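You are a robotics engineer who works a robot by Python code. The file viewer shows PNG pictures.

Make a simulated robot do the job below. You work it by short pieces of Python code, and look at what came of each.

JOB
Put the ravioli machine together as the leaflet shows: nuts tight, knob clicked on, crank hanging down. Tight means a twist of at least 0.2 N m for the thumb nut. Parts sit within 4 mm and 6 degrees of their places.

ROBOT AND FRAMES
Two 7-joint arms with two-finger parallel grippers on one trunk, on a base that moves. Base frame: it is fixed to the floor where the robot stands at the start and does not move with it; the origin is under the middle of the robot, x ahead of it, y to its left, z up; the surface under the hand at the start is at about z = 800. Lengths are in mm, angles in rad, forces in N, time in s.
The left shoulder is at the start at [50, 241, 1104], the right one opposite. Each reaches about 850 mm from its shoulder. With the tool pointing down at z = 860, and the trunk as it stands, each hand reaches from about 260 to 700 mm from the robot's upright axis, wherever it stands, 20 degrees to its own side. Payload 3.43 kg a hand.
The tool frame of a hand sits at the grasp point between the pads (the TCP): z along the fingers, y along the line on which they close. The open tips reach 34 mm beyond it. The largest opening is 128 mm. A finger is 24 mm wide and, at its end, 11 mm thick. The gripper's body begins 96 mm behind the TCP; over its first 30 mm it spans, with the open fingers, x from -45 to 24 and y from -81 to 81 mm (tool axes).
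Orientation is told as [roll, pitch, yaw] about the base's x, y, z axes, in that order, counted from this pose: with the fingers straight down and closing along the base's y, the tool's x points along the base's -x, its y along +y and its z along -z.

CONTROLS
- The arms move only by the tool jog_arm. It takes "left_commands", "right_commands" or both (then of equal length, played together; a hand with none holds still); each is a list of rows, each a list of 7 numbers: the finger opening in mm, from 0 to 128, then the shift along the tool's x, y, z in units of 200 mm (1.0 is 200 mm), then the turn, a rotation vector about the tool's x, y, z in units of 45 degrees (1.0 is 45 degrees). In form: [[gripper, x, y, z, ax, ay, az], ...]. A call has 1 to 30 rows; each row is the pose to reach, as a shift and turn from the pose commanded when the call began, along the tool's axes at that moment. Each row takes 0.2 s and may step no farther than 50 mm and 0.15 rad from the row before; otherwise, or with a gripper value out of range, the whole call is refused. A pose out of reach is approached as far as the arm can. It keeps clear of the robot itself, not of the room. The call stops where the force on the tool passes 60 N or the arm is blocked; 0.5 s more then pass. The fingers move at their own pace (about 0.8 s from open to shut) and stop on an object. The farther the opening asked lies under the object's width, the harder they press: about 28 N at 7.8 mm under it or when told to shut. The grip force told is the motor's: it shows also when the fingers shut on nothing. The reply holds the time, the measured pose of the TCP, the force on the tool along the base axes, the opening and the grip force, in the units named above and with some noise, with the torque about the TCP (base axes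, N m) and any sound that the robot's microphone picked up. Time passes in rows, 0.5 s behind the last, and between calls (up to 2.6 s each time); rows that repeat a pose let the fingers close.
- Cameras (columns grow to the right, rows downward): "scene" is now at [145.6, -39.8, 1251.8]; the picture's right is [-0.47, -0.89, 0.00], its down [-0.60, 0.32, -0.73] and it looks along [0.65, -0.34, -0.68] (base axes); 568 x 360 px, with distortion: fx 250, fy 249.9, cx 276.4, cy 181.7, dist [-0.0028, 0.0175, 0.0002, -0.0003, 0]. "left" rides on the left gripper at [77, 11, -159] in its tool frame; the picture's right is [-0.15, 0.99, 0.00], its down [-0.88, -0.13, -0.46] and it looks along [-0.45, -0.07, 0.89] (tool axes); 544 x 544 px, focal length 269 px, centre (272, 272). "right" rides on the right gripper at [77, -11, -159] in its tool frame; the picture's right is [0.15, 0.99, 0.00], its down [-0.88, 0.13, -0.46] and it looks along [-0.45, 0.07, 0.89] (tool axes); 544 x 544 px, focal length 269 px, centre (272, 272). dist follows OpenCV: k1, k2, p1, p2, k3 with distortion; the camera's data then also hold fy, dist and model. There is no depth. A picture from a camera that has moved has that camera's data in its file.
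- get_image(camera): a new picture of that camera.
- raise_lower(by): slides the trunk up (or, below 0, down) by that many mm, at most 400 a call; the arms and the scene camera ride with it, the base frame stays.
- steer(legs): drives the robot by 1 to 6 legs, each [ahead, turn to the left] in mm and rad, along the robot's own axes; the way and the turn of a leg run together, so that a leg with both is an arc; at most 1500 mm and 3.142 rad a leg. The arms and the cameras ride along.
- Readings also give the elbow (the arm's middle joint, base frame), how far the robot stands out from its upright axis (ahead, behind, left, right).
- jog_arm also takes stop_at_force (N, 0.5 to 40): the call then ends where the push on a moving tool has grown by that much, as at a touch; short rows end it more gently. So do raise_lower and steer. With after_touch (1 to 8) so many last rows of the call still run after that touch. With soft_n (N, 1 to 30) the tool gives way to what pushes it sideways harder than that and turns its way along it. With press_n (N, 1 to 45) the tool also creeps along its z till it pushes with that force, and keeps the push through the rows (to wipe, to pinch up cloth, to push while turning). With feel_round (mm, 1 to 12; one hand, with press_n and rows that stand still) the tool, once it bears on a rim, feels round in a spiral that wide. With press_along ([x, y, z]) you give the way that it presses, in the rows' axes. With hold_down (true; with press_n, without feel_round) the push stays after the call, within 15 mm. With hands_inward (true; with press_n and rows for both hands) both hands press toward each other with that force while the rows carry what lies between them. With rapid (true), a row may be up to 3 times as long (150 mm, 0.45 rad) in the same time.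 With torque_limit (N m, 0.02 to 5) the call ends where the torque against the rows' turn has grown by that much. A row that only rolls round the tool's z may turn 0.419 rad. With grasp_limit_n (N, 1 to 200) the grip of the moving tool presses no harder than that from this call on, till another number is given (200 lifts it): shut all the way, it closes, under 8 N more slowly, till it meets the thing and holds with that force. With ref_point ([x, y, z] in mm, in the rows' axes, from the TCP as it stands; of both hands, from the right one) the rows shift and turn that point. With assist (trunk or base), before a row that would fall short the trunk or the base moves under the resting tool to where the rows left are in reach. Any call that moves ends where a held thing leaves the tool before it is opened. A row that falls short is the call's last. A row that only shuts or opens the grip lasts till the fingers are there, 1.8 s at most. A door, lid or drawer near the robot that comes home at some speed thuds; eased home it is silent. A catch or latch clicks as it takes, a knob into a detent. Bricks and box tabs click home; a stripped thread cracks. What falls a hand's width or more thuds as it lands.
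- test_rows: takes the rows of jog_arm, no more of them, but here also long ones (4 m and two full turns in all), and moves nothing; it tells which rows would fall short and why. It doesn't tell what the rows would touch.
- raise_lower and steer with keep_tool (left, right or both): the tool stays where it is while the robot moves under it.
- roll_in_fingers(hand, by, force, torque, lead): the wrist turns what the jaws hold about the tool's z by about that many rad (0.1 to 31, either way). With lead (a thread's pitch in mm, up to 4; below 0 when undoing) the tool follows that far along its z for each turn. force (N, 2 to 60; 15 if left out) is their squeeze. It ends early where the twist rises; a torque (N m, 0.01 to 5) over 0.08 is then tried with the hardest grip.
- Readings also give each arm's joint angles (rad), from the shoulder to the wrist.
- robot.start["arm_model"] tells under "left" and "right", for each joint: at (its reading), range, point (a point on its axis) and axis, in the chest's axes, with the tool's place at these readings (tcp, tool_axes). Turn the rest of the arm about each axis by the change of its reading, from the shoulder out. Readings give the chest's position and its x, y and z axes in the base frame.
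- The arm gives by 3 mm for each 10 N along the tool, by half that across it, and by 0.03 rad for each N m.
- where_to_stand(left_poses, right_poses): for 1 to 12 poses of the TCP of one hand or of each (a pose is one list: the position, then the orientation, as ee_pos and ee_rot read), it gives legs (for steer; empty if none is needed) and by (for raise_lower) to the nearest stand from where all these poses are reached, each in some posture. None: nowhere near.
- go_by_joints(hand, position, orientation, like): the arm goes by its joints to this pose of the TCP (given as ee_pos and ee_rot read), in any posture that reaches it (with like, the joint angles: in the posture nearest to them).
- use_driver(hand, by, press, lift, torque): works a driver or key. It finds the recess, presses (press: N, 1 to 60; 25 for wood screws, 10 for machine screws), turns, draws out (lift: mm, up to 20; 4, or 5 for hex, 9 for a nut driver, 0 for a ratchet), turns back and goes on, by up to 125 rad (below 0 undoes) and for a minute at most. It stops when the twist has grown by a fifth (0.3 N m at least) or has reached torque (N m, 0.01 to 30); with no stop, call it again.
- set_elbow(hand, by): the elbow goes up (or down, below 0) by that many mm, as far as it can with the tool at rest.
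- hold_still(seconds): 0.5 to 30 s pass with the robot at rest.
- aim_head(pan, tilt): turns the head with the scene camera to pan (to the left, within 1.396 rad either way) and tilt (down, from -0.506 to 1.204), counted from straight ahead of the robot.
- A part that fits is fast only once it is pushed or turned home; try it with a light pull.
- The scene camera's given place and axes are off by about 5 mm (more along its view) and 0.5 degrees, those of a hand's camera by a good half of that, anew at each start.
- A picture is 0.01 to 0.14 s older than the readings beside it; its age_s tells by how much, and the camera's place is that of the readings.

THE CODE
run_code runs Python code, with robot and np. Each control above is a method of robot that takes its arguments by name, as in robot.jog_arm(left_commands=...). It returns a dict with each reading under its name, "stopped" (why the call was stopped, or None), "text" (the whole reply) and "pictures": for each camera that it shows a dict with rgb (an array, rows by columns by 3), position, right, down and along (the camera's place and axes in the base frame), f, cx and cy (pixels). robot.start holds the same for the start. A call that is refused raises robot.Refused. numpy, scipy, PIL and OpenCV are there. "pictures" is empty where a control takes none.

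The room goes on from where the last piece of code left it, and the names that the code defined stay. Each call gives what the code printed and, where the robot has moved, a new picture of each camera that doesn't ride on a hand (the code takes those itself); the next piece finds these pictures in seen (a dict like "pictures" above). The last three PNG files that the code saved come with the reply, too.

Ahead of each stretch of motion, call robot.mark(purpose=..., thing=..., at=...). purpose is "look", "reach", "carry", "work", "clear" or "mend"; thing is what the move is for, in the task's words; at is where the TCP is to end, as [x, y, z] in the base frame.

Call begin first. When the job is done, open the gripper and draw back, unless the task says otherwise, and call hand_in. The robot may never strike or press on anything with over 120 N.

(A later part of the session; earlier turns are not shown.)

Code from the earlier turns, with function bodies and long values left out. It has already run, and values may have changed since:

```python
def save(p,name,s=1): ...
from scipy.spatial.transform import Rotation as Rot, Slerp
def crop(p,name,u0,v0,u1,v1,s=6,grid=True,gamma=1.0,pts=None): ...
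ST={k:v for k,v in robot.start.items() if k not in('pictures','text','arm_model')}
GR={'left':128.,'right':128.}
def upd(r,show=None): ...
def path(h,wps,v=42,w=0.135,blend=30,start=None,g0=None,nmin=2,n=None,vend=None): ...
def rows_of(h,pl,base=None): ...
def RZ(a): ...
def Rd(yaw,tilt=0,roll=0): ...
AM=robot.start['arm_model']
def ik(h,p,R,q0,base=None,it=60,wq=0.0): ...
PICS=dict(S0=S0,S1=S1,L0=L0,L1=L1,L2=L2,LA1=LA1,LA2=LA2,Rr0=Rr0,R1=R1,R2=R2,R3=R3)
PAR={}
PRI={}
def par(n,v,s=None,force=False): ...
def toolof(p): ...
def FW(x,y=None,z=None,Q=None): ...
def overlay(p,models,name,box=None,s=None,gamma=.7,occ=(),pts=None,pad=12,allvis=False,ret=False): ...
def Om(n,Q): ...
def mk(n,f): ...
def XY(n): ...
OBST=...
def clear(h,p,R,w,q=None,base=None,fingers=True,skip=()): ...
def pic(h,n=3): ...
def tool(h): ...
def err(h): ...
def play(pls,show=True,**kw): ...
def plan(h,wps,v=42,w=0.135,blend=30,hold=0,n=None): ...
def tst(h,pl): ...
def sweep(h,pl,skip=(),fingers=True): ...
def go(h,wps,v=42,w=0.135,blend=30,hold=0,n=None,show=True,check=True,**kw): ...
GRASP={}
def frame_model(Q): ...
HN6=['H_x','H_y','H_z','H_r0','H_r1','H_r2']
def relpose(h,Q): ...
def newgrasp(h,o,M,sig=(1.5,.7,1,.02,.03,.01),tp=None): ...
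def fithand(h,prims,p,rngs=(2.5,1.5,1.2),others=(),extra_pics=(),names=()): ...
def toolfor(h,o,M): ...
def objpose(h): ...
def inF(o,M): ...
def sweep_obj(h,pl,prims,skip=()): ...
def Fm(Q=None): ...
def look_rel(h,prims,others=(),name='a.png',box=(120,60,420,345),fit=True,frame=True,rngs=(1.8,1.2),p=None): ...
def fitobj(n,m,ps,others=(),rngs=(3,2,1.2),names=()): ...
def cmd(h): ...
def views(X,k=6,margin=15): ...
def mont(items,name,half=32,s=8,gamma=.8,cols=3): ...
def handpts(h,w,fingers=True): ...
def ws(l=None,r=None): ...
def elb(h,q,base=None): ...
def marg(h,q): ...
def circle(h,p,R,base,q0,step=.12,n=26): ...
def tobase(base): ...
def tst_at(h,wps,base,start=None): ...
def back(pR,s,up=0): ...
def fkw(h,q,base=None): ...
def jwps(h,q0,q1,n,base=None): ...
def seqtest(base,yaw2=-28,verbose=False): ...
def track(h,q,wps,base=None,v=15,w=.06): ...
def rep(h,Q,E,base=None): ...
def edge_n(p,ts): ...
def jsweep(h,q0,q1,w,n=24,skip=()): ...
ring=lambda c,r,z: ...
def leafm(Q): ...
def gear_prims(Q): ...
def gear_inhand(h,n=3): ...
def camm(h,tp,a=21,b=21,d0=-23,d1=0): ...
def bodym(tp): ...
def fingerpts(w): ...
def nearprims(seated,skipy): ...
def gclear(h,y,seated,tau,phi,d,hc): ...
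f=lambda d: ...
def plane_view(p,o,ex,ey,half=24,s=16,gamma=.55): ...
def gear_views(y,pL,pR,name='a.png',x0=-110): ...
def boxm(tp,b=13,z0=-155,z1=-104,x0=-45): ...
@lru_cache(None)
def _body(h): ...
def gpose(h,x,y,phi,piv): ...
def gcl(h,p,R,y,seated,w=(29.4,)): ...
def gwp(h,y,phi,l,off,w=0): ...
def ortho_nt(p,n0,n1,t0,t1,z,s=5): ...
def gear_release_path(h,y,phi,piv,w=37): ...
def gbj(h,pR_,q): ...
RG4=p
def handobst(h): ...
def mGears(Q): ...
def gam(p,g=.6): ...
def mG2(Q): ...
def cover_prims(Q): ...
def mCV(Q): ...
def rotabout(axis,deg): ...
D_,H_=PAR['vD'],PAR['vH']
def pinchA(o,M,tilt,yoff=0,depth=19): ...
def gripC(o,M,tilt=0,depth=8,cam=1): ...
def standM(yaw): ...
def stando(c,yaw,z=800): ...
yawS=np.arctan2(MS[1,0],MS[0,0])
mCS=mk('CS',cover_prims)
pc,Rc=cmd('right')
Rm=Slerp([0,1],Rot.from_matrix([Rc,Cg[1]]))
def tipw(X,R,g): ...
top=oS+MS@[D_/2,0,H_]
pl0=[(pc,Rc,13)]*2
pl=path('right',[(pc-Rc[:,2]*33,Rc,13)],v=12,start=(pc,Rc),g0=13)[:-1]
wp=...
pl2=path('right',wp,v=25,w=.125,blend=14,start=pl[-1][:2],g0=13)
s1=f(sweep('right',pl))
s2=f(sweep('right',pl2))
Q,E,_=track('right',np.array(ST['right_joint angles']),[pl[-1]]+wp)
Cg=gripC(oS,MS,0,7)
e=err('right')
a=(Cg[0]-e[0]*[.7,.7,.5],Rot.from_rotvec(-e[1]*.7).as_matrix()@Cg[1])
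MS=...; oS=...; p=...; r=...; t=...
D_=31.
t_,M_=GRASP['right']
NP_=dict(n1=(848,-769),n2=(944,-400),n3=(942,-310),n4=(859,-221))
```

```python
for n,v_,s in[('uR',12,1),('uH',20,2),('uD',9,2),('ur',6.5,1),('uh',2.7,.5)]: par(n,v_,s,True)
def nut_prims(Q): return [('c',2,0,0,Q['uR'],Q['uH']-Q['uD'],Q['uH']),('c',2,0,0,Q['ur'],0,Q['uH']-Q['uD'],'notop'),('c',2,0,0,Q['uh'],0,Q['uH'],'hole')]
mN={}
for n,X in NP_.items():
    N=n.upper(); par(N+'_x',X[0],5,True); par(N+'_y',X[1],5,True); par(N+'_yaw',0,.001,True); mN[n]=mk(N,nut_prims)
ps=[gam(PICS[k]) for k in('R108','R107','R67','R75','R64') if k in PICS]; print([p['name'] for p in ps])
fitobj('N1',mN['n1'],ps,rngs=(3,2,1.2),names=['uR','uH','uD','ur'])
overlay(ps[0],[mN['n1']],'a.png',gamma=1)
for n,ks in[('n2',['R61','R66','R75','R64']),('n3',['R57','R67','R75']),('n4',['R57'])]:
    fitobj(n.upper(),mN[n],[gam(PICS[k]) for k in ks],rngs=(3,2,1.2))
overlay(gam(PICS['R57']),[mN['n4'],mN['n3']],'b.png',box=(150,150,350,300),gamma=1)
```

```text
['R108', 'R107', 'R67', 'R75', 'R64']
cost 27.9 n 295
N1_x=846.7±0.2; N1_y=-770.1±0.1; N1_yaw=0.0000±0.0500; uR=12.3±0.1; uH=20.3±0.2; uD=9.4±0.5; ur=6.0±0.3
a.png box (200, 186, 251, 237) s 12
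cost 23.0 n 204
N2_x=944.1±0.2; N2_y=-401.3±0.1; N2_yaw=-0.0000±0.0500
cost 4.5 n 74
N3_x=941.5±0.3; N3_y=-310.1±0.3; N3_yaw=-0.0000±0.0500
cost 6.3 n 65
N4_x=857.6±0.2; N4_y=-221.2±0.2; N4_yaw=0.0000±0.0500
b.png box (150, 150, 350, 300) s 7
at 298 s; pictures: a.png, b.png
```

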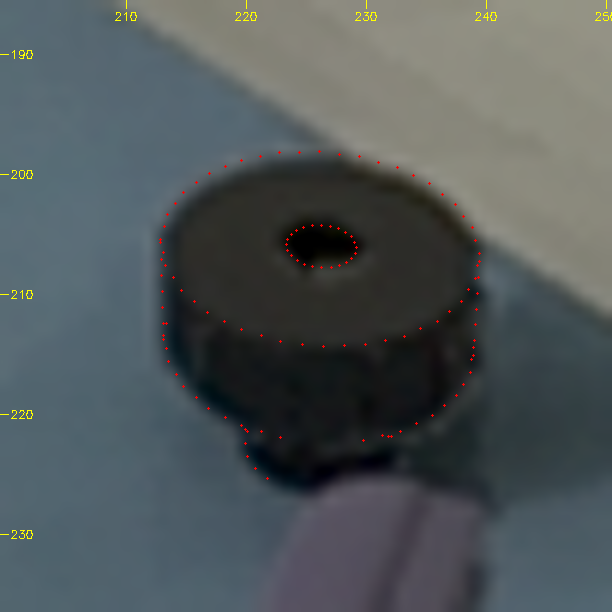

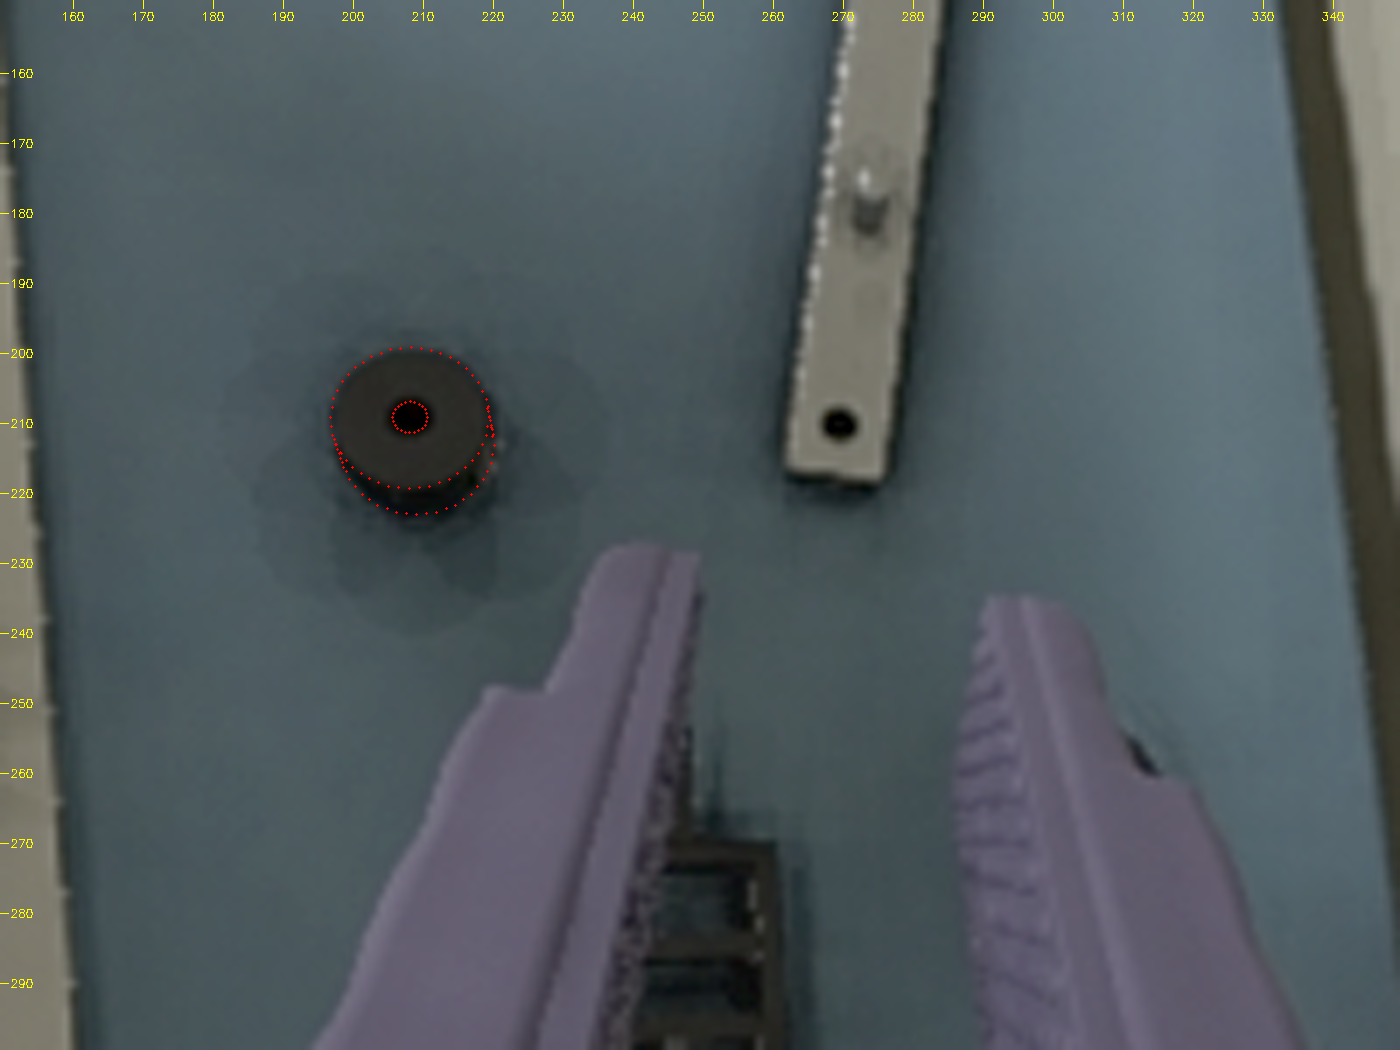

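```python
NP_={n:(PAR[n.upper()+'_x'],PAR[n.upper()+'_y']) for n in NP_}
def ntool(o,yaw,tau,zc=14.):
    "tool that holds a nut (bottom centre o) by its disc; fingers lean toward yaw by tau"
    R=Rd(180+yaw,-tau); c=np.array(o,float)+[0,0,zc]; back_=6 if tau>20 else 4
    return c-R[:,2]*(34-back_),R
STUD=dict(RL=(-80.8,73.8),FL=(-80.8,-73.8),RR=(80.8,73.8),FR=(80.8,-73.8))
OBST['hopper']=lambda Q:(np.array([845,-592,800.]),RZ(75.4),[('b',-70,70,-25,25,0,52),('b',-90,90,-8,8,0,18)])
OBST['guard']=lambda Q:(np.array([858,-360,800.]),RZ(76.3),[('b',-90,90,-28,28,0,8),('b',-18,18,-6,6,0,25)])
OBST['knob']=lambda Q:(np.zeros(3),np.eye(3),[('c',2,785,-715,17,800,830)])
def bestq(h,p,R,w,base,seed,skip=()):
    C=circle(h,p,R,base,seed,step=.3,n=4)
    if not C: return None
    out=[]
    for q in C:
        c=clear(h,p,R,w,q,base,skip=skip,fingers=False); out.append((min(min(c.values()),marg(h,q)*150),min(c,key=c.get),round(min(c.values())),round(marg(h,q),2),q))
    return max(out,key=lambda x:x[0])
sk=('lhand','cover','crank','rack','r1','r2','r3','r4','gears','capR','table')
for base in[(102,-389,12,1160),(102,-389,25,1160),(102,-389,25,1110),(125,-384,30,1110)]:
    print(base)
    for n,opts in[('n1',[(-15,20),(-15,30),(-15,40)]),('n2',[(15,30),(15,40)]),('n3',[(25,40),(35,45)]),('n4',[(55,45),(65,45),(60,55)])]:
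        s=''
        for yaw,tau in opts:
            b=bestq('right',*ntool((*NP_[n],800),yaw,tau),34,base,[1.7,.7,-1.8,.9,-1.6,.9,.8],sk); s+=f" | {yaw},{tau}: "+('none' if b is None else f"{b[1]} {b[2]} m{b[3]} j4 {b[4][3]:.2f} j6 {b[4][5]:.2f}")
        print('  ',n,s)
```

```text
(102, -389, 12, 1160)
   n1  | -15,20: wall 21 m0.26 j4 0.76 j6 0.86 | -15,30: frame 58 m0.59 j4 1.07 j6 0.79 | -15,40: frame 20 m0.27 j4 1.27 j6 0.59
   n2  | 15,30: none | 15,40: none
   n3  | 25,40: none | 35,45: none
   n4  | 55,45: none | 65,45: none | 60,55: none
(102, -389, 25, 1160)
   n1  | -15,20: wall 21 m0.35 j4 1.09 j6 0.89 | -15,30: frame 58 m0.5 j4 1.32 j6 0.78 | -15,40: frame 20 m0.2 j4 1.48 j6 0.65
   n2  | 15,30: wall 50 m0.5 j4 0.54 j6 0.76 | 15,40: hopper 56 m0.38 j4 0.89 j6 0.52
   n3  | 25,40: leaflet 25 m0.3 j4 0.61 j6 0.47 | 35,45: guard 49 m0.39 j4 0.69 j6 0.33
   n4  | 55,45: lstand -11 m0.21 j4 0.90 j6 0.26 | 65,45: lstand 4 m0.67 j4 0.70 j6 0.91 | 60,55: lstand 12 m0.88 j4 0.91 j6 0.50
(102, -389, 25, 1110)
   n1  | -15,20: wall 21 m0.14 j4 1.13 j6 0.96 | -15,30: frame 58 m0.54 j4 1.37 j6 0.93 | -15,40: frame 20 m0.25 j4 1.54 j6 0.80
   n2  | 15,30: wall 50 m0.52 j4 0.65 j6 0.83 | 15,40: hopper 56 m0.4 j4 0.98 j6 0.60
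   n3  | 25,40: leaflet 25 m0.3 j4 0.74 j6 0.53 | 35,45: guard 49 m0.36 j4 0.82 j6 0.38
   n4  | 55,45: lstand -11 m0.18 j4 0.99 j6 0.29 | 65,45: lstand 4 m0.3 j4 0.82 j6 0.49 | 60,55: lstand 12 m1.0 j4 1.03 j6 0.44
(125, -384, 30, 1110)
   n1  | -15,20: wall 21 m0.36 j4 1.33 j6 1.12 | -15,30: frame 58 m0.93 j4 1.53 j6 0.94 | -15,40: frame 20 m0.64 j4 1.69 j6 0.77
   n2  | 15,30: wall 50 m0.43 j4 1.05 j6 0.79 | 15,40: hopper 56 m0.56 j4 1.27 j6 0.72
   n3  | 25,40: leaflet 25 m0.18 j4 1.10 j6 0.48 | 35,45: guard 49 m0.42 j4 1.15 j6 0.41
   n4  | 55,45: lstand -11 m0.05 j4 1.28 j6 0.15 | 65,45: lstand 4 m0.23 j4 1.16 j6 0.33 | 60,55: lstand 12 m0.3 j4 1.31 j6 0.06
at 298 s; pictures: none, as the robot has not moved
```

```python
import inspect,time
print(ST.keys())
print(tool('right'),tool('left'))
```

```text
dict_keys(['stopped', 'time', 'left_ee_pos', 'left_ee_rot', 'left_contact_force', 'left_wrist_torque', 'left_width', 'left_grasp_force', 'left_joint angles', 'left_elbow', 'right_ee_pos', 'right_ee_rot', 'right_contact_force', 'right_wrist_torque', 'right_width', 'right_grasp_force', 'right_joint angles', 'right_elbow', 'trunk travel left (down, up)', 'robot x, y, heading', 'stands out', 'chest position', 'chest axes', 'head pan, tilt', "left joints allow a turn about the tool's z of", 'cut short', 'right hand out of reach, approached as far as the arm can', "right joints allow a turn about the tool's z of", 'stopped in row 11 (right hand)', 'left_mean force', 'right_mean force', 'stopped in row 10 (right hand)', 'stops so far', 'stopped in leg 1', 'stopped in row 5 (left hand)', 'stopped in row 7 (right hand)', 'stopped in row 4 (right hand)', 'the right tool went since the first touch', 'stopped in row 6 (right hand)'])
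(array([ 413.61, -578.31,  939.06]), array([[ 0.97, -0.24, -0.  ],
       [-0.24, -0.97,  0.  ],
       [-0.  , -0.  , -1.  ]])) (array([ 409.77, -126.27,  895.2 ]), array([[ 0.17, -0.34,  0.92],
       [-0.06, -0.94, -0.34],
       [ 0.98,  0.01, -0.18]]))
at 298 s; pictures: none, as the robot has not moved
```

```python
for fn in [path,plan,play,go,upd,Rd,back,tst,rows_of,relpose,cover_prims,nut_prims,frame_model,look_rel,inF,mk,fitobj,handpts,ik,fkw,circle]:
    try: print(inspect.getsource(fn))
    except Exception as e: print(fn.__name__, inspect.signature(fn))
S=pic('scene'); save(S,'s.png') if False else None
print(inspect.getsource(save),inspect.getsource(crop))
```

```text
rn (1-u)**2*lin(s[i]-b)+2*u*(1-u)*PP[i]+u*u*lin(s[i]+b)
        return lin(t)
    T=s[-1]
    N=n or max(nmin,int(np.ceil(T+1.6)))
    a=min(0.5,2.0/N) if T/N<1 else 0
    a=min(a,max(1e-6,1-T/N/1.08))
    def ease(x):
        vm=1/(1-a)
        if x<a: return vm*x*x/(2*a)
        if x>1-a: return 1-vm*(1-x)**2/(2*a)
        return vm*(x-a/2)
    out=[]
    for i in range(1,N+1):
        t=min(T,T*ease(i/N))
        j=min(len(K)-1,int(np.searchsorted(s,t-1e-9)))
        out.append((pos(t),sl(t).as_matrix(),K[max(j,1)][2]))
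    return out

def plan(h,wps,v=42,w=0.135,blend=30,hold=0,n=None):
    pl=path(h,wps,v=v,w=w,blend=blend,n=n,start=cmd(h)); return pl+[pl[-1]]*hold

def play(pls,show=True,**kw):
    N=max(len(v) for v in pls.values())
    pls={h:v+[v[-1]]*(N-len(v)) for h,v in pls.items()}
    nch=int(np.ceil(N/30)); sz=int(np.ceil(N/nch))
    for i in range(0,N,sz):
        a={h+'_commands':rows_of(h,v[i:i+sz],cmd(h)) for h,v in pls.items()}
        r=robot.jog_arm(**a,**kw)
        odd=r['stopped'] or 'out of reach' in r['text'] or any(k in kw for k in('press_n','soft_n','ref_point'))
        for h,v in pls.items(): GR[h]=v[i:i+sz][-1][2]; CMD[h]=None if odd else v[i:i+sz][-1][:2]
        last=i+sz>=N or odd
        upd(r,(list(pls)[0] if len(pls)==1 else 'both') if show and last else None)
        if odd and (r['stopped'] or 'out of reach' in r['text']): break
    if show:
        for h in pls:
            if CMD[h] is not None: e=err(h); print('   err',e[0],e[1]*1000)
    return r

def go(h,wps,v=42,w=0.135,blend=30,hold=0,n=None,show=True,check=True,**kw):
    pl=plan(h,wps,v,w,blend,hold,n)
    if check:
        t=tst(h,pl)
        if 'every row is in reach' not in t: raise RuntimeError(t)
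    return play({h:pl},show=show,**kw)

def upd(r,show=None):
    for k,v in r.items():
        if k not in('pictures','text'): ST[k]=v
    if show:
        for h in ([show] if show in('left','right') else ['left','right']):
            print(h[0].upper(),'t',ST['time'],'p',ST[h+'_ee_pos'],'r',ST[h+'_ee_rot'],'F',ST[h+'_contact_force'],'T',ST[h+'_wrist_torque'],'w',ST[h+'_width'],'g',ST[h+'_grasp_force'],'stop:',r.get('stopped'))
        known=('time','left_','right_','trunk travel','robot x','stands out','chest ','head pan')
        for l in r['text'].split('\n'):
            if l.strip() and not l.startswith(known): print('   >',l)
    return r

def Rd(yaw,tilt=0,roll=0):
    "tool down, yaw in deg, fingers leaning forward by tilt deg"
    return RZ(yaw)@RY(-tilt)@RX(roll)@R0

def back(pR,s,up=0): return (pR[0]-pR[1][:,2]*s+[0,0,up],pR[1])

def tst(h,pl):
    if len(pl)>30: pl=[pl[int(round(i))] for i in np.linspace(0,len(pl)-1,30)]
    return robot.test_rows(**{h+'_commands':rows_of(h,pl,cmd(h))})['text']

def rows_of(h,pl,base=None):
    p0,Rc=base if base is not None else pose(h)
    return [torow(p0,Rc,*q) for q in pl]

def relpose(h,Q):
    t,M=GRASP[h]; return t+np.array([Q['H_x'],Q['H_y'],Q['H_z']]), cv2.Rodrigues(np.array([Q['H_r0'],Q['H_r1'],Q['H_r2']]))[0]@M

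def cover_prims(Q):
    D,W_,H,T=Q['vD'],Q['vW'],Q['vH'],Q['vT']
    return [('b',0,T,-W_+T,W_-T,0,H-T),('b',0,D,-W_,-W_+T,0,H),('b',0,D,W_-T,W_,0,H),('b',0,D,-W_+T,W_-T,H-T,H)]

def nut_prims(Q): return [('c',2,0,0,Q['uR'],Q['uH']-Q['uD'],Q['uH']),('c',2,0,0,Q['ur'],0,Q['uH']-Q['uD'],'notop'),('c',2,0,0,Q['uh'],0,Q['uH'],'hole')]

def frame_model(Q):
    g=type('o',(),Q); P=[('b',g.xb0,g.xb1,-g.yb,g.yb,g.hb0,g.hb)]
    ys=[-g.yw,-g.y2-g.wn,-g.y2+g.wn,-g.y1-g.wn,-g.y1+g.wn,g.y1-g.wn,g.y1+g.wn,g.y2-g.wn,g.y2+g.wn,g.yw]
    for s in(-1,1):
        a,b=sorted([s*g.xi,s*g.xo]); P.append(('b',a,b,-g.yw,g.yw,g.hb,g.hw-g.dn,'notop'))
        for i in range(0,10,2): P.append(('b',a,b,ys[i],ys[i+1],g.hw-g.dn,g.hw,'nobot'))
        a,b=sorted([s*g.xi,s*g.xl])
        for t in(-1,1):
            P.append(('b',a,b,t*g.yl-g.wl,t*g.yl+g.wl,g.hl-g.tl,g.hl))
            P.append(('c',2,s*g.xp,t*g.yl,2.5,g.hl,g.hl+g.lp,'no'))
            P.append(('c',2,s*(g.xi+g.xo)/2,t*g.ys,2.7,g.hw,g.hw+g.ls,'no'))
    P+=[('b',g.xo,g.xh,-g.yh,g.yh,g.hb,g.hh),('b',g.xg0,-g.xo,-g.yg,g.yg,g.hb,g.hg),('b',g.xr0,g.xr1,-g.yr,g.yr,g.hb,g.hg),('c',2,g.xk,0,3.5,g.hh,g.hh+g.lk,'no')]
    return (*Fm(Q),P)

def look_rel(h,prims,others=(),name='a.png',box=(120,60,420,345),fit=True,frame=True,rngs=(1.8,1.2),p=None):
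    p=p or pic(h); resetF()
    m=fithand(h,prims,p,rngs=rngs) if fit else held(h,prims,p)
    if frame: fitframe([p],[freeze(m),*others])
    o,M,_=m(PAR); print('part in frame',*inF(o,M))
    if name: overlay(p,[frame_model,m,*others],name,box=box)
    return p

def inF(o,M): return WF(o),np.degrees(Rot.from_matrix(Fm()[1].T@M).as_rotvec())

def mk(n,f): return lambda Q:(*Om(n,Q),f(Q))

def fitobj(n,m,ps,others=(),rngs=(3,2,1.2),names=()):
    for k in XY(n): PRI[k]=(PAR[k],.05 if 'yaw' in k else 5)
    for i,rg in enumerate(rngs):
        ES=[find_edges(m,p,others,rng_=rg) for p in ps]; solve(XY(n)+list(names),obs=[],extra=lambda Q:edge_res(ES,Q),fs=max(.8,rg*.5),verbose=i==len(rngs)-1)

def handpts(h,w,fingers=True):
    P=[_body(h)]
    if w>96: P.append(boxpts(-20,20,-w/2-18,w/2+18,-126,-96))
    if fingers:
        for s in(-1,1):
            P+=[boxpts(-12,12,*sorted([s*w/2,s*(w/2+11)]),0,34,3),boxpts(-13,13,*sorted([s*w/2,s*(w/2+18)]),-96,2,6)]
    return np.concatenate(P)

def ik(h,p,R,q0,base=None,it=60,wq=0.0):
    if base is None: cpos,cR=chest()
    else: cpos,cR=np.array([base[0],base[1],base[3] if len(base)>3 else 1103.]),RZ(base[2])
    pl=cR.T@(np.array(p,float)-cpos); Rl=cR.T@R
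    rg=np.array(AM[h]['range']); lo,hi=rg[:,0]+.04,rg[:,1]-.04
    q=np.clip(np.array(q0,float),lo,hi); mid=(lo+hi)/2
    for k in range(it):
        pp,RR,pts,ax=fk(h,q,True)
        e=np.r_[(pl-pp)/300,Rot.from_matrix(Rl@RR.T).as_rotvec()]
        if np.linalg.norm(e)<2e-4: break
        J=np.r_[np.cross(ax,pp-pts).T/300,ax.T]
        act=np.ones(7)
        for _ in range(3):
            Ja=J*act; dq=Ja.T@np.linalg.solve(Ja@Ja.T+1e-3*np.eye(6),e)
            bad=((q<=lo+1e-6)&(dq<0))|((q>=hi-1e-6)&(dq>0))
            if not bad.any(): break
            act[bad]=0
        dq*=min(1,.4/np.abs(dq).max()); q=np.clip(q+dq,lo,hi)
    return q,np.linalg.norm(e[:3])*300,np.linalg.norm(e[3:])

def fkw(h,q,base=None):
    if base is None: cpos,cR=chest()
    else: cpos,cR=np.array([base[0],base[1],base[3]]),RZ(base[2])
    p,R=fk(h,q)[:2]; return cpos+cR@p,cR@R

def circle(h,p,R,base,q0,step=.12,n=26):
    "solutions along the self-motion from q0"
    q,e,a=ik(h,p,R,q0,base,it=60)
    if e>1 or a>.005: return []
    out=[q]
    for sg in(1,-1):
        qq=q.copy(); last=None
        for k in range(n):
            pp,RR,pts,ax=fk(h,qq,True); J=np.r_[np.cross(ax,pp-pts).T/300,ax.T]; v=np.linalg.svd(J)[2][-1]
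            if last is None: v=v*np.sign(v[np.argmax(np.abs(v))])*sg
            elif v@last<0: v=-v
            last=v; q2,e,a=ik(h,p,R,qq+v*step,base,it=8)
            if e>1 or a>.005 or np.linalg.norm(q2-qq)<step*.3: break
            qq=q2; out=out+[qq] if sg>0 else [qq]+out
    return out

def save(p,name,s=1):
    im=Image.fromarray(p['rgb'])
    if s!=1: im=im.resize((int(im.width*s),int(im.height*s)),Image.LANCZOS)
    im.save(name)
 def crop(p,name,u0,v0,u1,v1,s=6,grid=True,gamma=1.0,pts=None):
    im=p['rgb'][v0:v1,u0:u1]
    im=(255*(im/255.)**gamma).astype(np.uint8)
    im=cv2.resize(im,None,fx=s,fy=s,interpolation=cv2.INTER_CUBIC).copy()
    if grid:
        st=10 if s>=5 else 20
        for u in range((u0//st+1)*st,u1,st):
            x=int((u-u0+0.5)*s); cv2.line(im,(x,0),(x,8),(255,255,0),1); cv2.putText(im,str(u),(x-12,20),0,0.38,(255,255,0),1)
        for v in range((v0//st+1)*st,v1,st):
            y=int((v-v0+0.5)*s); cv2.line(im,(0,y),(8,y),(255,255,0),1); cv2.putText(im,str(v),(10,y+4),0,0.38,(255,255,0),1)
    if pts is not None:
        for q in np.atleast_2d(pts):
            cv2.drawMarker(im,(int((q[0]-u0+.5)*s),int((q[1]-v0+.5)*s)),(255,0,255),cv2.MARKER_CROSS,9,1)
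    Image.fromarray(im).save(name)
at 298 s; pictures: none, as the robot has not moved
```

```python
save(S,'s.png',2); pR=pic('right'); save(pR,'r.png',2); pL=pic('left'); save(pL,'l.png',1.5)
print(ST['robot x, y, heading'],ST['stands out'],ST['chest position'],ST['head pan, tilt'],ST['trunk travel left (down, up)'])
tg=toolfor('right',FW(-120.7,0,15.8),Fm()[1]); print(tg)
```

```text
[-49.6, -419.7, 0.208] [559.0, 280.0, 590.0, 553.0] [-50.1, -420.5, 1155.4] [-0.483, 0.752] [-328.0, 73.0]
(array([ 690.64, -510.89,  954.85]), array([[ 0.86, -0.5 , -0.  ],
       [-0.5 , -0.86,  0.  ],
       [-0.  , -0.  , -1.  ]]))
at 298 s; pictures: s.png, r.png, l.png
```

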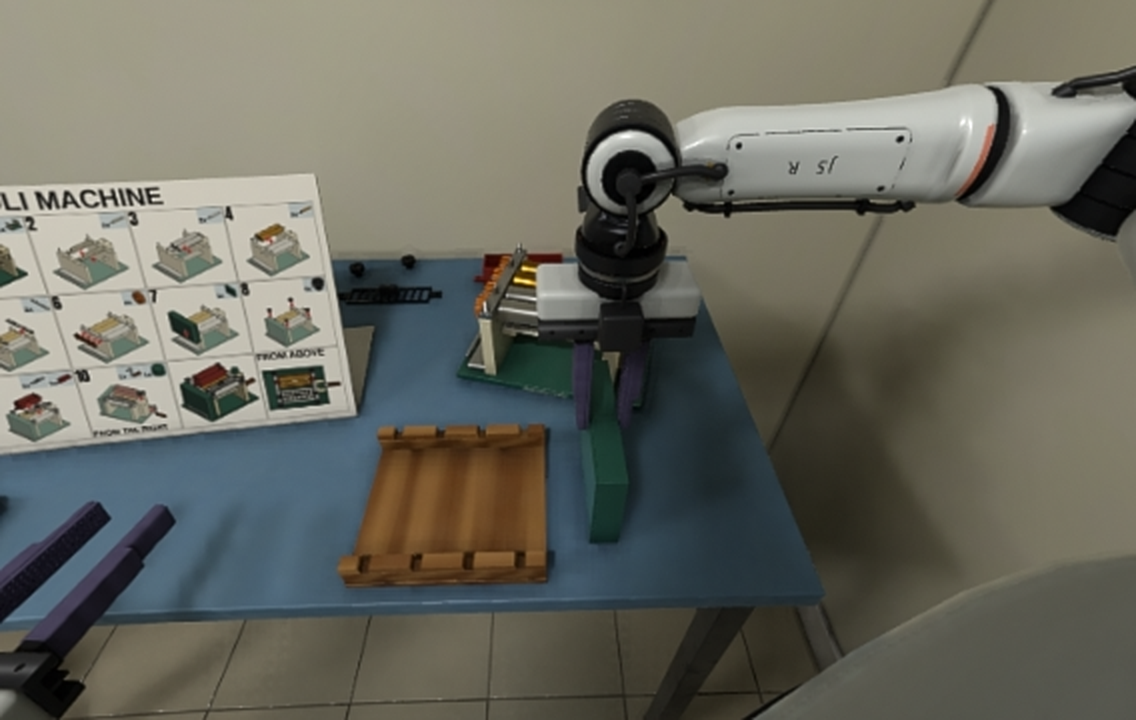

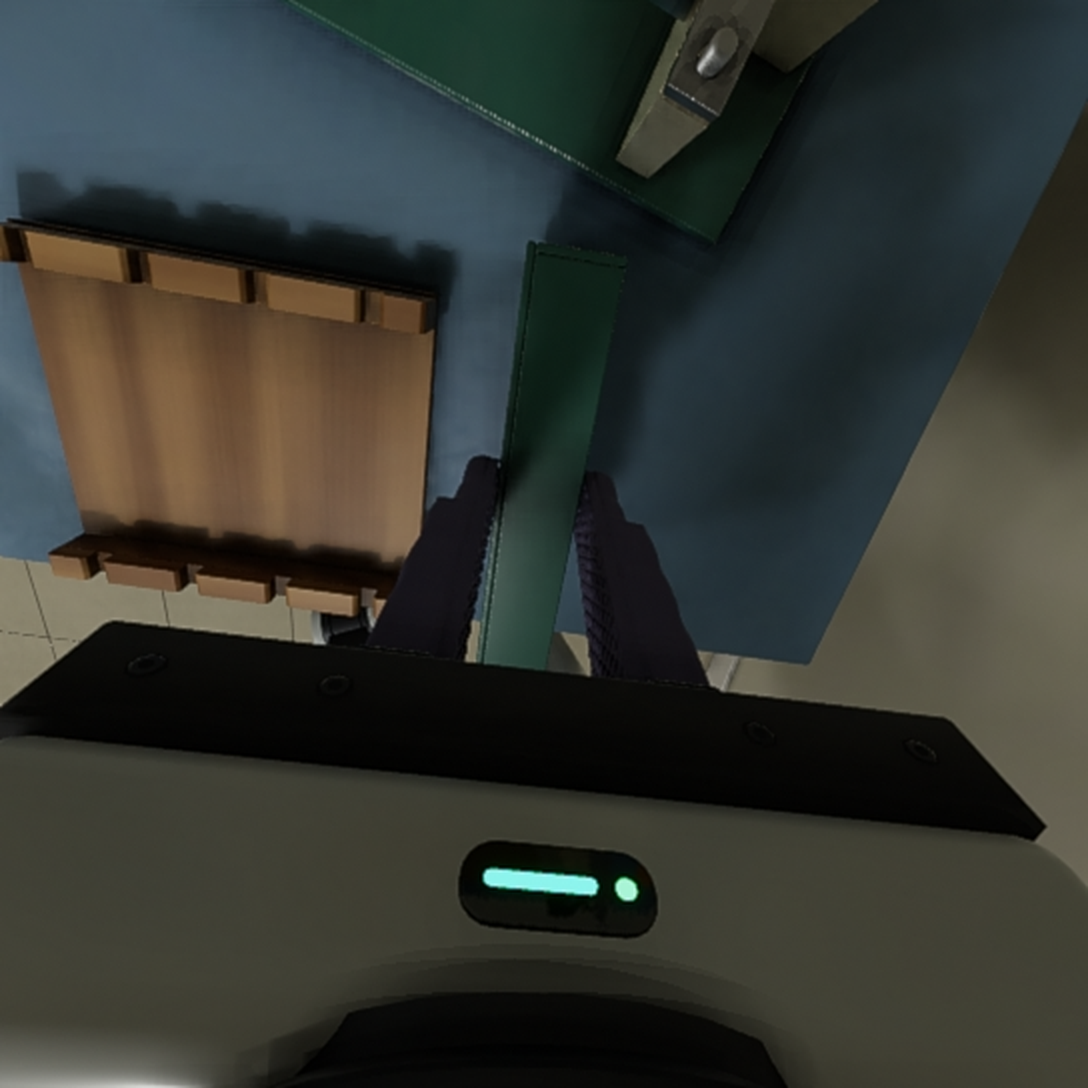

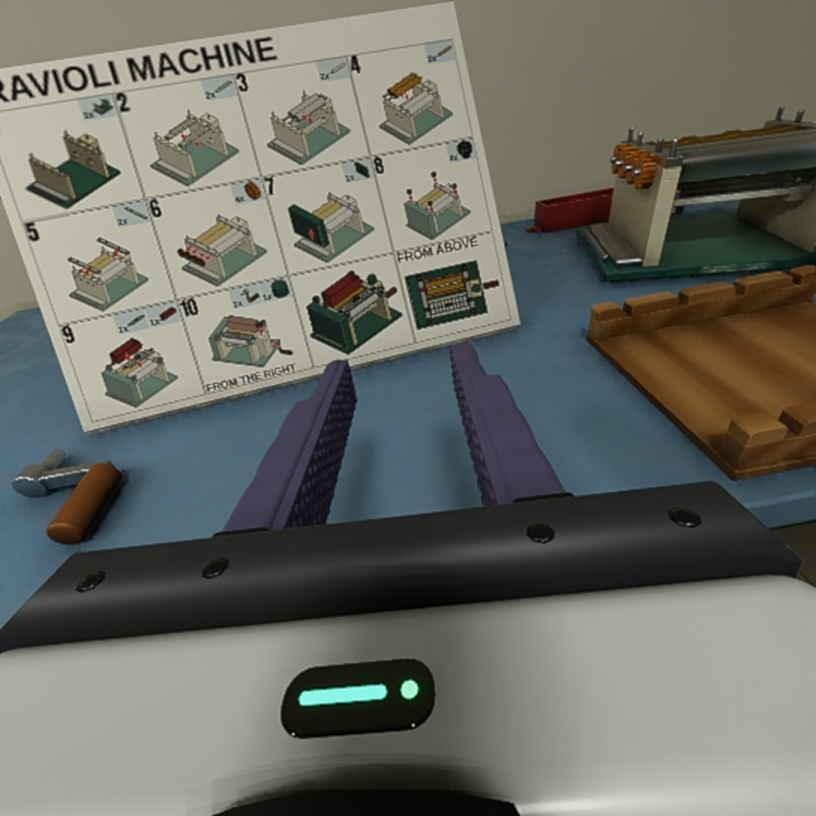

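```python
OBST.pop('cover',None)
def arc(b,a,t):
    h=b[2]; 
    if abs(t)<1e-6: return (b[0]+a*np.cos(h),b[1]+a*np.sin(h),h,b[3])
    r=a/t; return (b[0]+r*(np.sin(h+t)-np.sin(h)),b[1]-r*(np.cos(h+t)-np.cos(h)),h+t,b[3])
b0=(-50.1,-420.5,0.207,1156.)
q0=np.array(ST['right_joint angles'])
NUT={'n1':(846.7,-770.1),'n2':(944.1,-401.3),'n3':(941.5,-310.1),'n4':(857.6,-221.2)}
for legs in ([[160,.23]],[[175,.2]],[[155,0],[0,.23]],[[100,0],[75,.23]]):
    b=b0
    for l in legs: b=arc(b,*l)
    print(legs,np.round(b,2),'edge',round(408-(b[0]*.968-b[1]*.252)))
    q,e,a=ik('right',*tg,q0,b); print('  cover',q.round(2),round(e,1),round(marg('right',q),2))
    for n,yt in (('n1',[(-15,30),(-20,35),(-15,40)]),('n2',[(15,30),(15,35),(15,40)]),('n3',[(35,45),(30,45),(25,45)]),('n4',[(60,55),(55,55),(65,55),(60,60)])):
        for y,t in yt:
            pR_=ntool((*NUT[n],800),y,t); r=bestq('right',*pR_,40,b,q0,skip=('lhand',))
            print('  ',n,y,t,None if r is None else (r[1:4],r[4].round(2)))
```

```text
[[160, 0.23]] [ 101.34 -369.98    0.44 1156.  ] edge 217
  cover [ 1.73  0.33 -1.75  1.05 -1.38  1.53  1.23] 0.0 0.47
   n1 -15 30 (('frame', 58, np.float64(0.59)), array([ 1.5 ,  0.52, -1.98,  0.65, -1.51,  0.78,  0.5 ]))
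   n1 -20 35 (('frame', 39, np.float64(0.3)), array([ 1.6 ,  0.52, -2.26,  0.82, -1.56,  0.64,  0.86]))
   n1 -15 40 (('frame', 20, np.float64(0.26)), array([ 1.63,  0.59, -2.3 ,  0.96, -1.75,  0.51,  0.99]))
   n2 15 30 None
   n2 15 35 None
   n2 15 40 None
   n3 35 45 None
   n3 30 45 None
   n3 25 45 None
   n4 60 55 None
   n4 55 55 None
   n4 65 55 None
   n4 60 60 None
[[175, 0.2]] [ 116.44 -367.7     0.41 1156.  ] edge 203
  cover [ 1.74  0.38 -1.75  1.16 -1.38  1.52  1.29] 0.0 0.48
   n1 -15 30 (('frame', 58, np.float64(0.56)), array([ 1.54,  0.6 , -2.01,  0.81, -1.57,  0.77,  0.6 ]))
   n1 -20 35 (('frame', 39, np.float64(0.28)), array([ 1.64,  0.57, -2.29,  0.94, -1.64,  0.63,  0.96]))
   n1 -15 40 (('frame', 20, np.float64(0.24)), array([ 1.66,  0.64, -2.32,  1.06, -1.85,  0.51,  1.09]))
   n2 15 30 None
   n2 15 35 None
   n2 15 40 None
   n3 35 45 None
   n3 30 45 None
   n3 25 45 None
   n4 60 55 None
   n4 55 55 None
   n4 65 55 None
   n4 60 60 None
[[155, 0], [0, 0.23]] [ 101.59 -388.64    0.44 1156.  ] edge 212
  cover [ 1.72  0.29 -1.75  1.02 -1.37  1.53  1.25] 0.0 0.47
   n1 -15 30 (('frame', 58, np.float64(0.58)), array([ 1.51,  0.51, -1.99,  0.7 , -1.55,  0.79,  0.58]))
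   n1 -20 35 (('frame', 39, np.float64(0.3)), array([ 1.61,  0.5 , -2.27,  0.85, -1.6 ,  0.65,  0.93]))
   n1 -15 40 (('frame', 20, np.float64(0.26)), array([ 1.64,  0.56, -2.31,  0.99, -1.8 ,  0.53,  1.07]))
   n2 15 30 None
   n2 15 35 None
   n2 15 40 None
   n3 35 45 None
   n3 30 45 None
   n3 25 45 None
   n4 60 55 None
   n4 55 55 None
   n4 65 55 None
   n4 60 60 None
[[100, 0], [75, 0.23]] [ 118.75 -376.26    0.44 1156.  ] edge 198
  cover [ 1.74  0.37 -1.75  1.16 -1.38  1.52  1.31] 0.0 0.48
   n1 -15 30 (('frame', 58, np.float64(0.55)), array([ 1.55,  0.6 , -2.02,  0.85, -1.6 ,  0.77,  0.65]))
   n1 -20 35 (('frame', 39, np.float64(0.27)), array([ 1.65,  0.57, -2.29,  0.98, -1.67,  0.64,  1.01]))
   n1 -15 40 (('frame', 20, np.float64(0.24)), array([ 1.67,  0.63, -2.33,  1.09, -1.89,  0.52,  1.15]))
   n2 15 30 None
   n2 15 35 None
   n2 15 40 None
   n3 35 45 None
   n3 30 45 None
   n3 25 45 None
   n4 60 55 None
   n4 55 55 None
   n4 65 55 None
   n4 60 60 None
at 298 s; pictures: none, as the robot has not moved
```

```python
rng=np.random.default_rng(0); rgR=np.array(AM['right']['range']); print(rgR)
def anyq(h,p,R,b,seeds,w=40,skip=('lhand',)):
    best=None
    for s in seeds:
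        r=bestq(h,p,R,w,b,s,skip=skip)
        if r is not None and (best is None or r[0]>best[0]): best=r
    return best
seeds=[np.array([1.5,.5,-2,.7,-1.5,.8,.5]),np.array([1.9,-.1,-2,.8,-1.5,.8,1.5]),np.array([1.,0.,-1.,.8,0,.8,0.])]
t0=time.time()
for b in [(102,-389,.437,1156),(118,-376,.437,1156),(118,-376,.437,1110),(130,-372,.437,1130)]:
    print(b)
    for n,yt in (('n2',[(15,30),(15,40)]),('n3',[(35,45),(25,45)]),('n4',[(60,55),(60,60)])):
        for y,t in yt:
            pR_=ntool((*NUT[n],800),y,t); sh=np.array(b[:2])+RZ(b[2])[:2,:2]@[50,-241]
            d=np.linalg.norm(pR_[0]-236*pR_[1][:,2]-[*sh,b[3]])
            r=anyq('right',*pR_,b,seeds)
            print('  ',n,y,t,round(d),None if r is None else (r[1:4],r[4].round(2)))
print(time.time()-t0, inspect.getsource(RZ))
```

```text
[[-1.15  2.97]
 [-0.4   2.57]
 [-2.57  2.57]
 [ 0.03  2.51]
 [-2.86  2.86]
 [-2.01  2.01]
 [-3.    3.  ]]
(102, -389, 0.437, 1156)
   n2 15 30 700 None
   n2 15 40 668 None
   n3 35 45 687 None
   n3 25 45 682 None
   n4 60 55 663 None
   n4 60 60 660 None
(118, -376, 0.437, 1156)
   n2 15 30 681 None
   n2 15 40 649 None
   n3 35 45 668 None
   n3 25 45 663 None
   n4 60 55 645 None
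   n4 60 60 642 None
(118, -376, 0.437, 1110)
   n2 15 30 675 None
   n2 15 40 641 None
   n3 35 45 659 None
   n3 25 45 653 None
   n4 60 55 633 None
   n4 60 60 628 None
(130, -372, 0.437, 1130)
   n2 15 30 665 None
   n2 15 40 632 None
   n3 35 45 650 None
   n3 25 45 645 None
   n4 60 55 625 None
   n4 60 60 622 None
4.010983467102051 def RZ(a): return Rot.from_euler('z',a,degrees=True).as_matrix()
at 298 s; pictures: none, as the robot has not moved
```

```python
def arc(b,a,t):
    h=np.radians(b[2])
    if abs(t)<1e-6: return (b[0]+a*np.cos(h),b[1]+a*np.sin(h),b[2],b[3])
    r=a/t; return (b[0]+r*(np.sin(h+t)-np.sin(h)),b[1]-r*(np.cos(h+t)-np.cos(h)),np.degrees(h+t),b[3])
b0=(-50.1,-420.5,11.85,1156.)
for legs in ([[160,.23]],[[175,.23]],[[175,.28]],[[100,0],[70,.25]]):
    b=b0
    for l in legs: b=arc(b,*l)
    print(legs,np.round(b,2),'edge',round(408-(b[0]*.968-b[1]*.252)))
    q,e,a=ik('right',*tg,q0,b); print('  cover',q.round(2),round(e,1),round(marg('right',q),2))
    for n,yt in (('n1',[(-15,30),(-20,35),(-15,40)]),('n2',[(15,30),(15,40)]),('n3',[(35,45),(25,45),(25,40)]),('n4',[(60,55),(55,55),(65,55),(60,60)])):
        for y,t in yt:
            pR_=ntool((*NUT[n],800),y,t); r=anyq('right',*pR_,b,seeds[:2]); sh=np.array(b[:2])+RZ(b[2])[:2,:2]@[50,-241]
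            d=np.linalg.norm(pR_[0]-236*pR_[1][:,2]-[*sh,b[3]])
            print('  ',n,y,t,round(d),None if r is None else (r[1:4],r[4].round(2)))
```

```text
[[160, 0.23]] [ 101.35 -370.     25.03 1156.  ] edge 217
  cover [ 1.83  1.1  -1.81  1.63 -1.45  1.56  1.48] 0.0 0.45
   n1 -15 30 513 (('frame', 58, np.float64(0.52)), array([ 1.64,  1.37, -2.04,  1.28, -1.84,  0.78,  0.81]))
   n1 -20 35 496 (('frame', 39, np.float64(0.45)), array([ 1.67,  1.38, -2.12,  1.38, -2.06,  0.76,  1.12]))
   n1 -15 40 483 (('frame', 20, np.float64(0.2)), array([ 1.85,  1.42, -2.37,  1.45, -2.21,  0.63,  1.21]))
   n2 15 30 594 (('wall', 50, np.float64(0.41)), array([ 1.54,  0.46, -2.16,  0.61, -1.26,  0.72,  0.35]))
   n2 15 40 563 (('hopper', 56, np.float64(0.44)), array([ 1.56,  0.61, -2.13,  0.93, -1.77,  0.53,  0.82]))
   n3 35 45 582 (('guard', 49, np.float64(0.47)), array([ 1.48,  0.49, -2.1 ,  0.76, -1.25,  0.35,  0.08]))
   n3 25 45 575 (('leaflet', 28, np.float64(0.25)), array([ 1.57,  0.42, -2.32,  0.83, -1.61,  0.33,  0.76]))
   n3 25 40 587 (('leaflet', 25, np.float64(0.18)), array([ 1.58,  0.35, -2.38,  0.7 , -1.17,  0.42,  0.4 ]))
   n4 60 55 559 (('lstand', 12, np.float64(0.93)), array([ 1.03,  0.56, -1.15,  0.97, -1.54,  0.51, -0.57]))
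   n4 55 55 548 (('lstand', 4, np.float64(0.99)), array([ 1.05,  0.59, -1.24,  1.05, -1.77,  0.43, -0.23]))
   n4 65 55 572 (('lstand', 20, np.float64(0.82)), array([ 1.16,  0.56, -1.41,  0.86, -1.05,  0.49, -0.92]))
   n4 60 60 557 (('lstand', 19, np.float64(0.25)), array([ 1.43,  0.55, -2.13,  0.98, -2.61, -0.21,  1.2 ]))
[[175, 0.23]] [ 115.55 -365.27   25.03 1156.  ] edge 204
  cover [ 1.84  1.14 -1.81  1.7  -1.46  1.56  1.51] 0.0 0.44
   n1 -15 30 501 (('frame', 58, np.float64(0.5)), array([ 1.67,  1.42, -2.07,  1.35, -1.88,  0.79,  0.84]))
   n1 -20 35 485 (('frame', 39, np.float64(0.44)), array([ 1.7 ,  1.43, -2.13,  1.44, -2.1 ,  0.78,  1.14]))
   n1 -15 40 472 (('frame', 20, np.float64(0.2)), array([ 1.87,  1.48, -2.36,  1.51, -2.25,  0.66,  1.21]))
   n2 15 30 579 (('wall', 50, np.float64(0.36)), array([ 1.6 ,  0.53, -2.21,  0.78, -1.33,  0.68,  0.48]))
   n2 15 40 549 (('hopper', 56, np.float64(0.4)), array([ 1.59,  0.65, -2.17,  1.05, -1.86,  0.53,  0.93]))
   n3 35 45 567 (('guard', 49, np.float64(0.38)), array([ 1.54,  0.53, -2.19,  0.9 , -1.39,  0.3 ,  0.28]))
   n3 25 45 560 (('leaflet', 28, np.float64(0.19)), array([ 1.62,  0.45, -2.37,  0.96, -1.79,  0.32,  0.98]))
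   n3 25 40 572 (('leaflet', 25, np.float64(0.3)), array([ 1.59,  0.43, -2.27,  0.85, -1.49,  0.44,  0.61]))
   n4 60 55 545 (('lstand', 12, np.float64(1.02)), array([ 1.03,  0.62, -1.2 ,  1.07, -1.6 ,  0.47, -0.46]))
   n4 55 55 534 (('lstand', 4, np.float64(0.23)), array([ 1.53,  0.57, -2.22,  1.15, -2.64, -0.02,  1.33]))
   n4 65 55 558 (('lstand', 20, np.float64(0.94)), array([ 1.17,  0.62, -1.47,  0.98, -1.08,  0.44, -0.83]))
   n4 60 60 544 (('lstand', 19, np.float64(0.31)), array([ 1.43,  0.61, -2.1 ,  1.08, -2.56, -0.16,  1.1 ]))
[[175, 0.28]] [ 113.94 -361.21   27.89 1156.  ] edge 207
  cover [ 1.86  1.24 -1.82  1.74 -1.47  1.58  1.51] 0.0 0.43
   n1 -15 30 498 (('frame', 58, np.float64(0.49)), array([ 1.69,  1.51, -2.08,  1.37, -1.88,  0.79,  0.81]))
   n1 -20 35 481 (('frame', 39, np.float64(0.44)), array([ 1.71,  1.53, -2.13,  1.46, -2.11,  0.78,  1.11]))
   n1 -15 40 469 (('frame', 20, np.float64(0.6)), array([ 1.06,  1.58, -1.52,  1.52, -2.26,  0.67,  1.16]))
   n2 15 30 569 (('wall', 50, np.float64(0.54)), array([ 1.56,  0.67, -2.03,  0.88, -1.55,  0.74,  0.54]))
   n2 15 40 539 (('hopper', 56, np.float64(0.38)), array([ 1.62,  0.75, -2.19,  1.12, -1.91,  0.53,  0.98]))
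   n3 35 45 557 (('guard', 49, np.float64(0.33)), array([ 1.58,  0.63, -2.23,  0.98, -1.48,  0.27,  0.39]))
   n3 25 45 549 (('leaflet', 28, np.float64(0.4)), array([ 1.56,  0.61, -2.17,  1.04, -1.99,  0.42,  0.99]))
   n3 25 40 561 (('leaflet', 25, np.float64(0.26)), array([ 1.63,  0.53, -2.31,  0.95, -1.57,  0.42,  0.71]))
   n4 60 55 534 (('lstand', 12, np.float64(1.11)), array([ 1.02,  0.72, -1.24,  1.15, -1.58,  0.43, -0.41]))
   n4 55 55 523 (('lstand', 4, np.float64(1.03)), array([ 1.13,  0.75, -1.47,  1.22, -1.84,  0.32,  0.03]))
   n4 65 55 547 (('lstand', 20, np.float64(1.02)), array([ 1.07,  0.71, -1.3 ,  1.06, -1.26,  0.47, -0.74]))
   n4 60 60 533 (('lstand', 19, np.float64(0.33)), array([ 1.42,  0.71, -2.07,  1.15, -2.53, -0.13,  1.03]))
[[100, 0], [70, 0.25]] [ 113.78 -377.22   26.17 1156.  ] edge 203
  cover [ 1.84  1.14 -1.81  1.7  -1.46  1.56  1.53] 0.0 0.45
   n1 -15 30 496 (('frame', 58, np.float64(0.49)), array([ 1.68,  1.44, -2.08,  1.38, -1.9 ,  0.8 ,  0.88]))
   n1 -20 35 480 (('frame', 39, np.float64(0.43)), array([ 1.71,  1.45, -2.14,  1.47, -2.12,  0.8 ,  1.17]))
   n1 -15 40 467 (('frame', 20, np.float64(0.2)), array([ 1.88,  1.5 , -2.36,  1.53, -2.28,  0.68,  1.24]))
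   n2 15 30 579 (('wall', 50, np.float64(0.35)), array([ 1.6 ,  0.53, -2.21,  0.78, -1.34,  0.68,  0.5 ]))
   n2 15 40 549 (('hopper', 56, np.float64(0.39)), array([ 1.6 ,  0.65, -2.17,  1.05, -1.87,  0.54,  0.96]))
   n3 35 45 568 (('guard', 49, np.float64(0.36)), array([ 1.55,  0.53, -2.2 ,  0.89, -1.4 ,  0.3 ,  0.32]))
   n3 25 45 561 (('leaflet', 28, np.float64(0.19)), array([ 1.62,  0.45, -2.38,  0.95, -1.8 ,  0.33,  1.  ]))
   n3 25 40 573 (('leaflet', 25, np.float64(0.29)), array([ 1.59,  0.43, -2.27,  0.84, -1.5 ,  0.45,  0.63]))
   n4 60 55 546 (('lstand', 12, np.float64(1.02)), array([ 1.03,  0.62, -1.21,  1.07, -1.61,  0.46, -0.42]))
   n4 55 55 535 (('lstand', 4, np.float64(0.18)), array([ 1.53,  0.57, -2.21,  1.14, -2.68, -0.  ,  1.38]))
   n4 65 55 558 (('lstand', 20, np.float64(0.94)), array([ 1.18,  0.63, -1.48,  0.97, -1.09,  0.42, -0.81]))
   n4 60 60 544 (('lstand', 19, np.float64(0.32)), array([ 1.43,  0.61, -2.09,  1.08, -2.54, -0.14,  1.09]))
at 298 s; pictures: none, as the robot has not moved
```

```python
def ride(pR_,b0,b1):
    M=RZ(b1[2]-b0[2]); return np.array([b1[0],b1[1],0])+M@(pR_[0]-[b0[0],b0[1],0]),M@pR_[1]
b1=arc(b0,170,.23); print(b1)
p0,R0c=tool('right')
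for (dx,dy,dyaw) in [(0,60,-10),(10,70,-15),(20,80,-20),(30,70,-20),(0,80,-20)]:
    c=(p0+[dx,dy,55],RZ(dyaw)@R0c); pl=[(*ride(c,b0,arc(b0,170*s,.23*s)),30) for s in np.linspace(0,1,15)]
    cl={}
    for s,(p,R,g) in zip(np.linspace(0,1,15),pl):
        for k,v in clear('right',p,R,31,skip=('lhand',)).items(): cl[k]=min(cl.get(k,1e9),v)
    print(dx,dy,dyaw,'end',pl[-1][0].round(),inF(*[pl[-1][0]+pl[-1][1]@GRASP['right'][0],pl[-1][1]@GRASP['right'][1]]),f(sweep_obj('right',pl,cover_prims,skip=('lhand',))),f(cl))
lp=tool('left'); cl={}
for s in np.linspace(0,1,10):
    for k,v in clear('left',*ride(lp,b0,arc(b0,170*s,.23*s)),50,skip=('lhand',)).items(): cl[k]=min(cl.get(k,1e9),v)
print('left',{k:v for k,v in cl.items() if v<120})
print(OBST['gears'](PAR)[2][:6])
```

```text
(np.float64(110.8171092913361), np.float64(-366.84827549804663), np.float64(25.028029288008934), 1156.0)
0 60 -10 end [ 585. -356.  994.] (array([-200.76, -174.29,   55.  ]), array([-0.  , -0.  , 19.43])) {'leaflet': 31.3, 'frame': 25.7, 'capL': 25.2, 'rack': 18.0, 'gears': 39.7} {}
10 70 -15 end [ 592. -344.  994.] (array([-215.25, -172.53,   55.  ]), array([-0.  , -0.  , 14.43])) {'leaflet': 19.4, 'frame': 25.6, 'capL': 25.1, 'rack': 18.0, 'gears': 39.9} {}
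20 80 -20 end [ 600. -332.  994.] (array([-229.62, -170.75,   55.  ]), array([-0.  , -0.  ,  9.43])) {'leaflet': 6.7, 'frame': 26.7, 'capL': 26.1, 'rack': 18.0, 'gears': 40.2} {}
30 70 -20 end [ 612. -340.  994.] (array([-229.17, -156.62,   55.  ]), array([-0.  , -0.  ,  9.43])) {'leaflet': 9.3, 'frame': 12.7, 'r1': 34.1, 'capL': 12.2, 'rack': 18.0, 'gears': 26.0} {'leaflet': 36.8}
0 80 -20 end [ 580. -337.  994.] (array([-215.93, -185.34,   55.  ]), array([-0.  , -0.  ,  9.43])) {'leaflet': 17.6, 'frame': 38.4, 'capL': 37.9, 'rack': 18.0} {}
left {'table': 77.3, 'crank': 51.6}
[('c', 0, 49.6, 105.5, 15, -101.5, -89), ('c', 0, 19, 105.5, 15, -101.5, -89), ('c', 0, -19, 105.5, 15, -101.5, -89), ('c', 0, -49.6, 105.5, 15, -101.5, -89)]
at 298 s; pictures: none, as the robot has not moved
```

```python
res=[]
for dx in(-40,-20,0):
  for dy in (30,45,60):
    for dyaw in (-10,0,-20):
        c=(p0+[dx,dy,60],RZ(dyaw)@R0c); pl=[(*ride(c,b0,arc(b0,170*s,.23*s)),30) for s in np.linspace(0,1,15)]
        d=sweep_obj('right',pl,cover_prims,skip=('lhand','rack','table','wall','crank','knob','hopper','guard','r1','r2','r3','r4'))
        res.append((min(d.values()),dx,dy,dyaw,pl[-1][0].round(),f(d)))
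for r in sorted(res,key=lambda x:-x[0])[:8]: print(r)
```

```text
(47.6, -40, 60, -10, array([ 546., -365.,  999.]), {})
(45.9, -40, 60, -20, array([ 546., -365.,  999.]), {})
(43.6, -40, 45, 0, array([ 549., -380.,  999.]), {'frame': 44.1, 'capL': 43.6})
(38.0, -40, 45, -10, array([ 549., -380.,  999.]), {'frame': 38.6, 'capL': 38.0})
(37.3, -20, 60, -10, array([ 565., -361.,  999.]), {'leaflet': 39.6, 'frame': 37.8, 'capL': 37.3})
(34.3, -40, 60, 0, array([ 546., -365.,  999.]), {'leaflet': 34.3})
(33.9, -20, 60, -20, array([ 565., -361.,  999.]), {'frame': 34.5, 'capL': 33.9})
(33.7, -40, 45, -20, array([ 549., -380.,  999.]), {'frame': 34.2, 'capL': 33.7})
at 298 s; pictures: none, as the robot has not moved
```

```python
print(GR,cmd('right')[0])
pc,Rc=cmd('right'); c=(pc+[-25,58,60],RZ(-12)@Rc)
robot.mark(purpose='carry',thing='gear cover',at=[float(x) for x in tg[0]])
pl=[(pc,Rc,GR['right'])]+plan('right',[(pc+[0,0,48],Rc),c],v=24,blend=14)
print(f(sweep_obj('right',pl[3:],cover_prims,skip=('lhand',))),tst('right',pl))
r=play({'right':pl},grasp_limit_n=22)
p=pic('right'); m=fithand('right',cover_prims,p); overlay(p,[m],'a.png',box=(150,60,420,345)); print([round(PAR[n],3) for n in HN6])
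```

```text
{'left': 50, 'right': 0} [ 414.73 -580.27  938.52]
{'frame': 39.6, 'table': 42.3, 'capR': 39.4, 'rack': 19.0} every row is in reach
R t 299.8 p [390.0, -522.2, 998.2] r [-0.001, -0.001, 2.685] F [0.2, 0.7, -1.5] T [0.01, 0.0, 0.02] w 30.4 g 21.9 stop: None
   > right joints allow a turn about the tool's z of: [1.222, -4.712]
   > stops so far: 1
   err [0.56 1.63 0.75] [  2.85   3.88 -10.4 ]
cost 22.1 n 493
H_x=0.2±0.4; H_y=0.3±0.4; H_z=-1.2±0.3; H_r0=0.0006±0.0033; H_r1=0.0010±0.0039; H_r2=0.0006±0.0006
a.png box (150, 60, 420, 345) s 4
[0.218, 0.323, -1.208, 0.001, 0.001, 0.001]
at 300 s; pictures: scene, a.png
```

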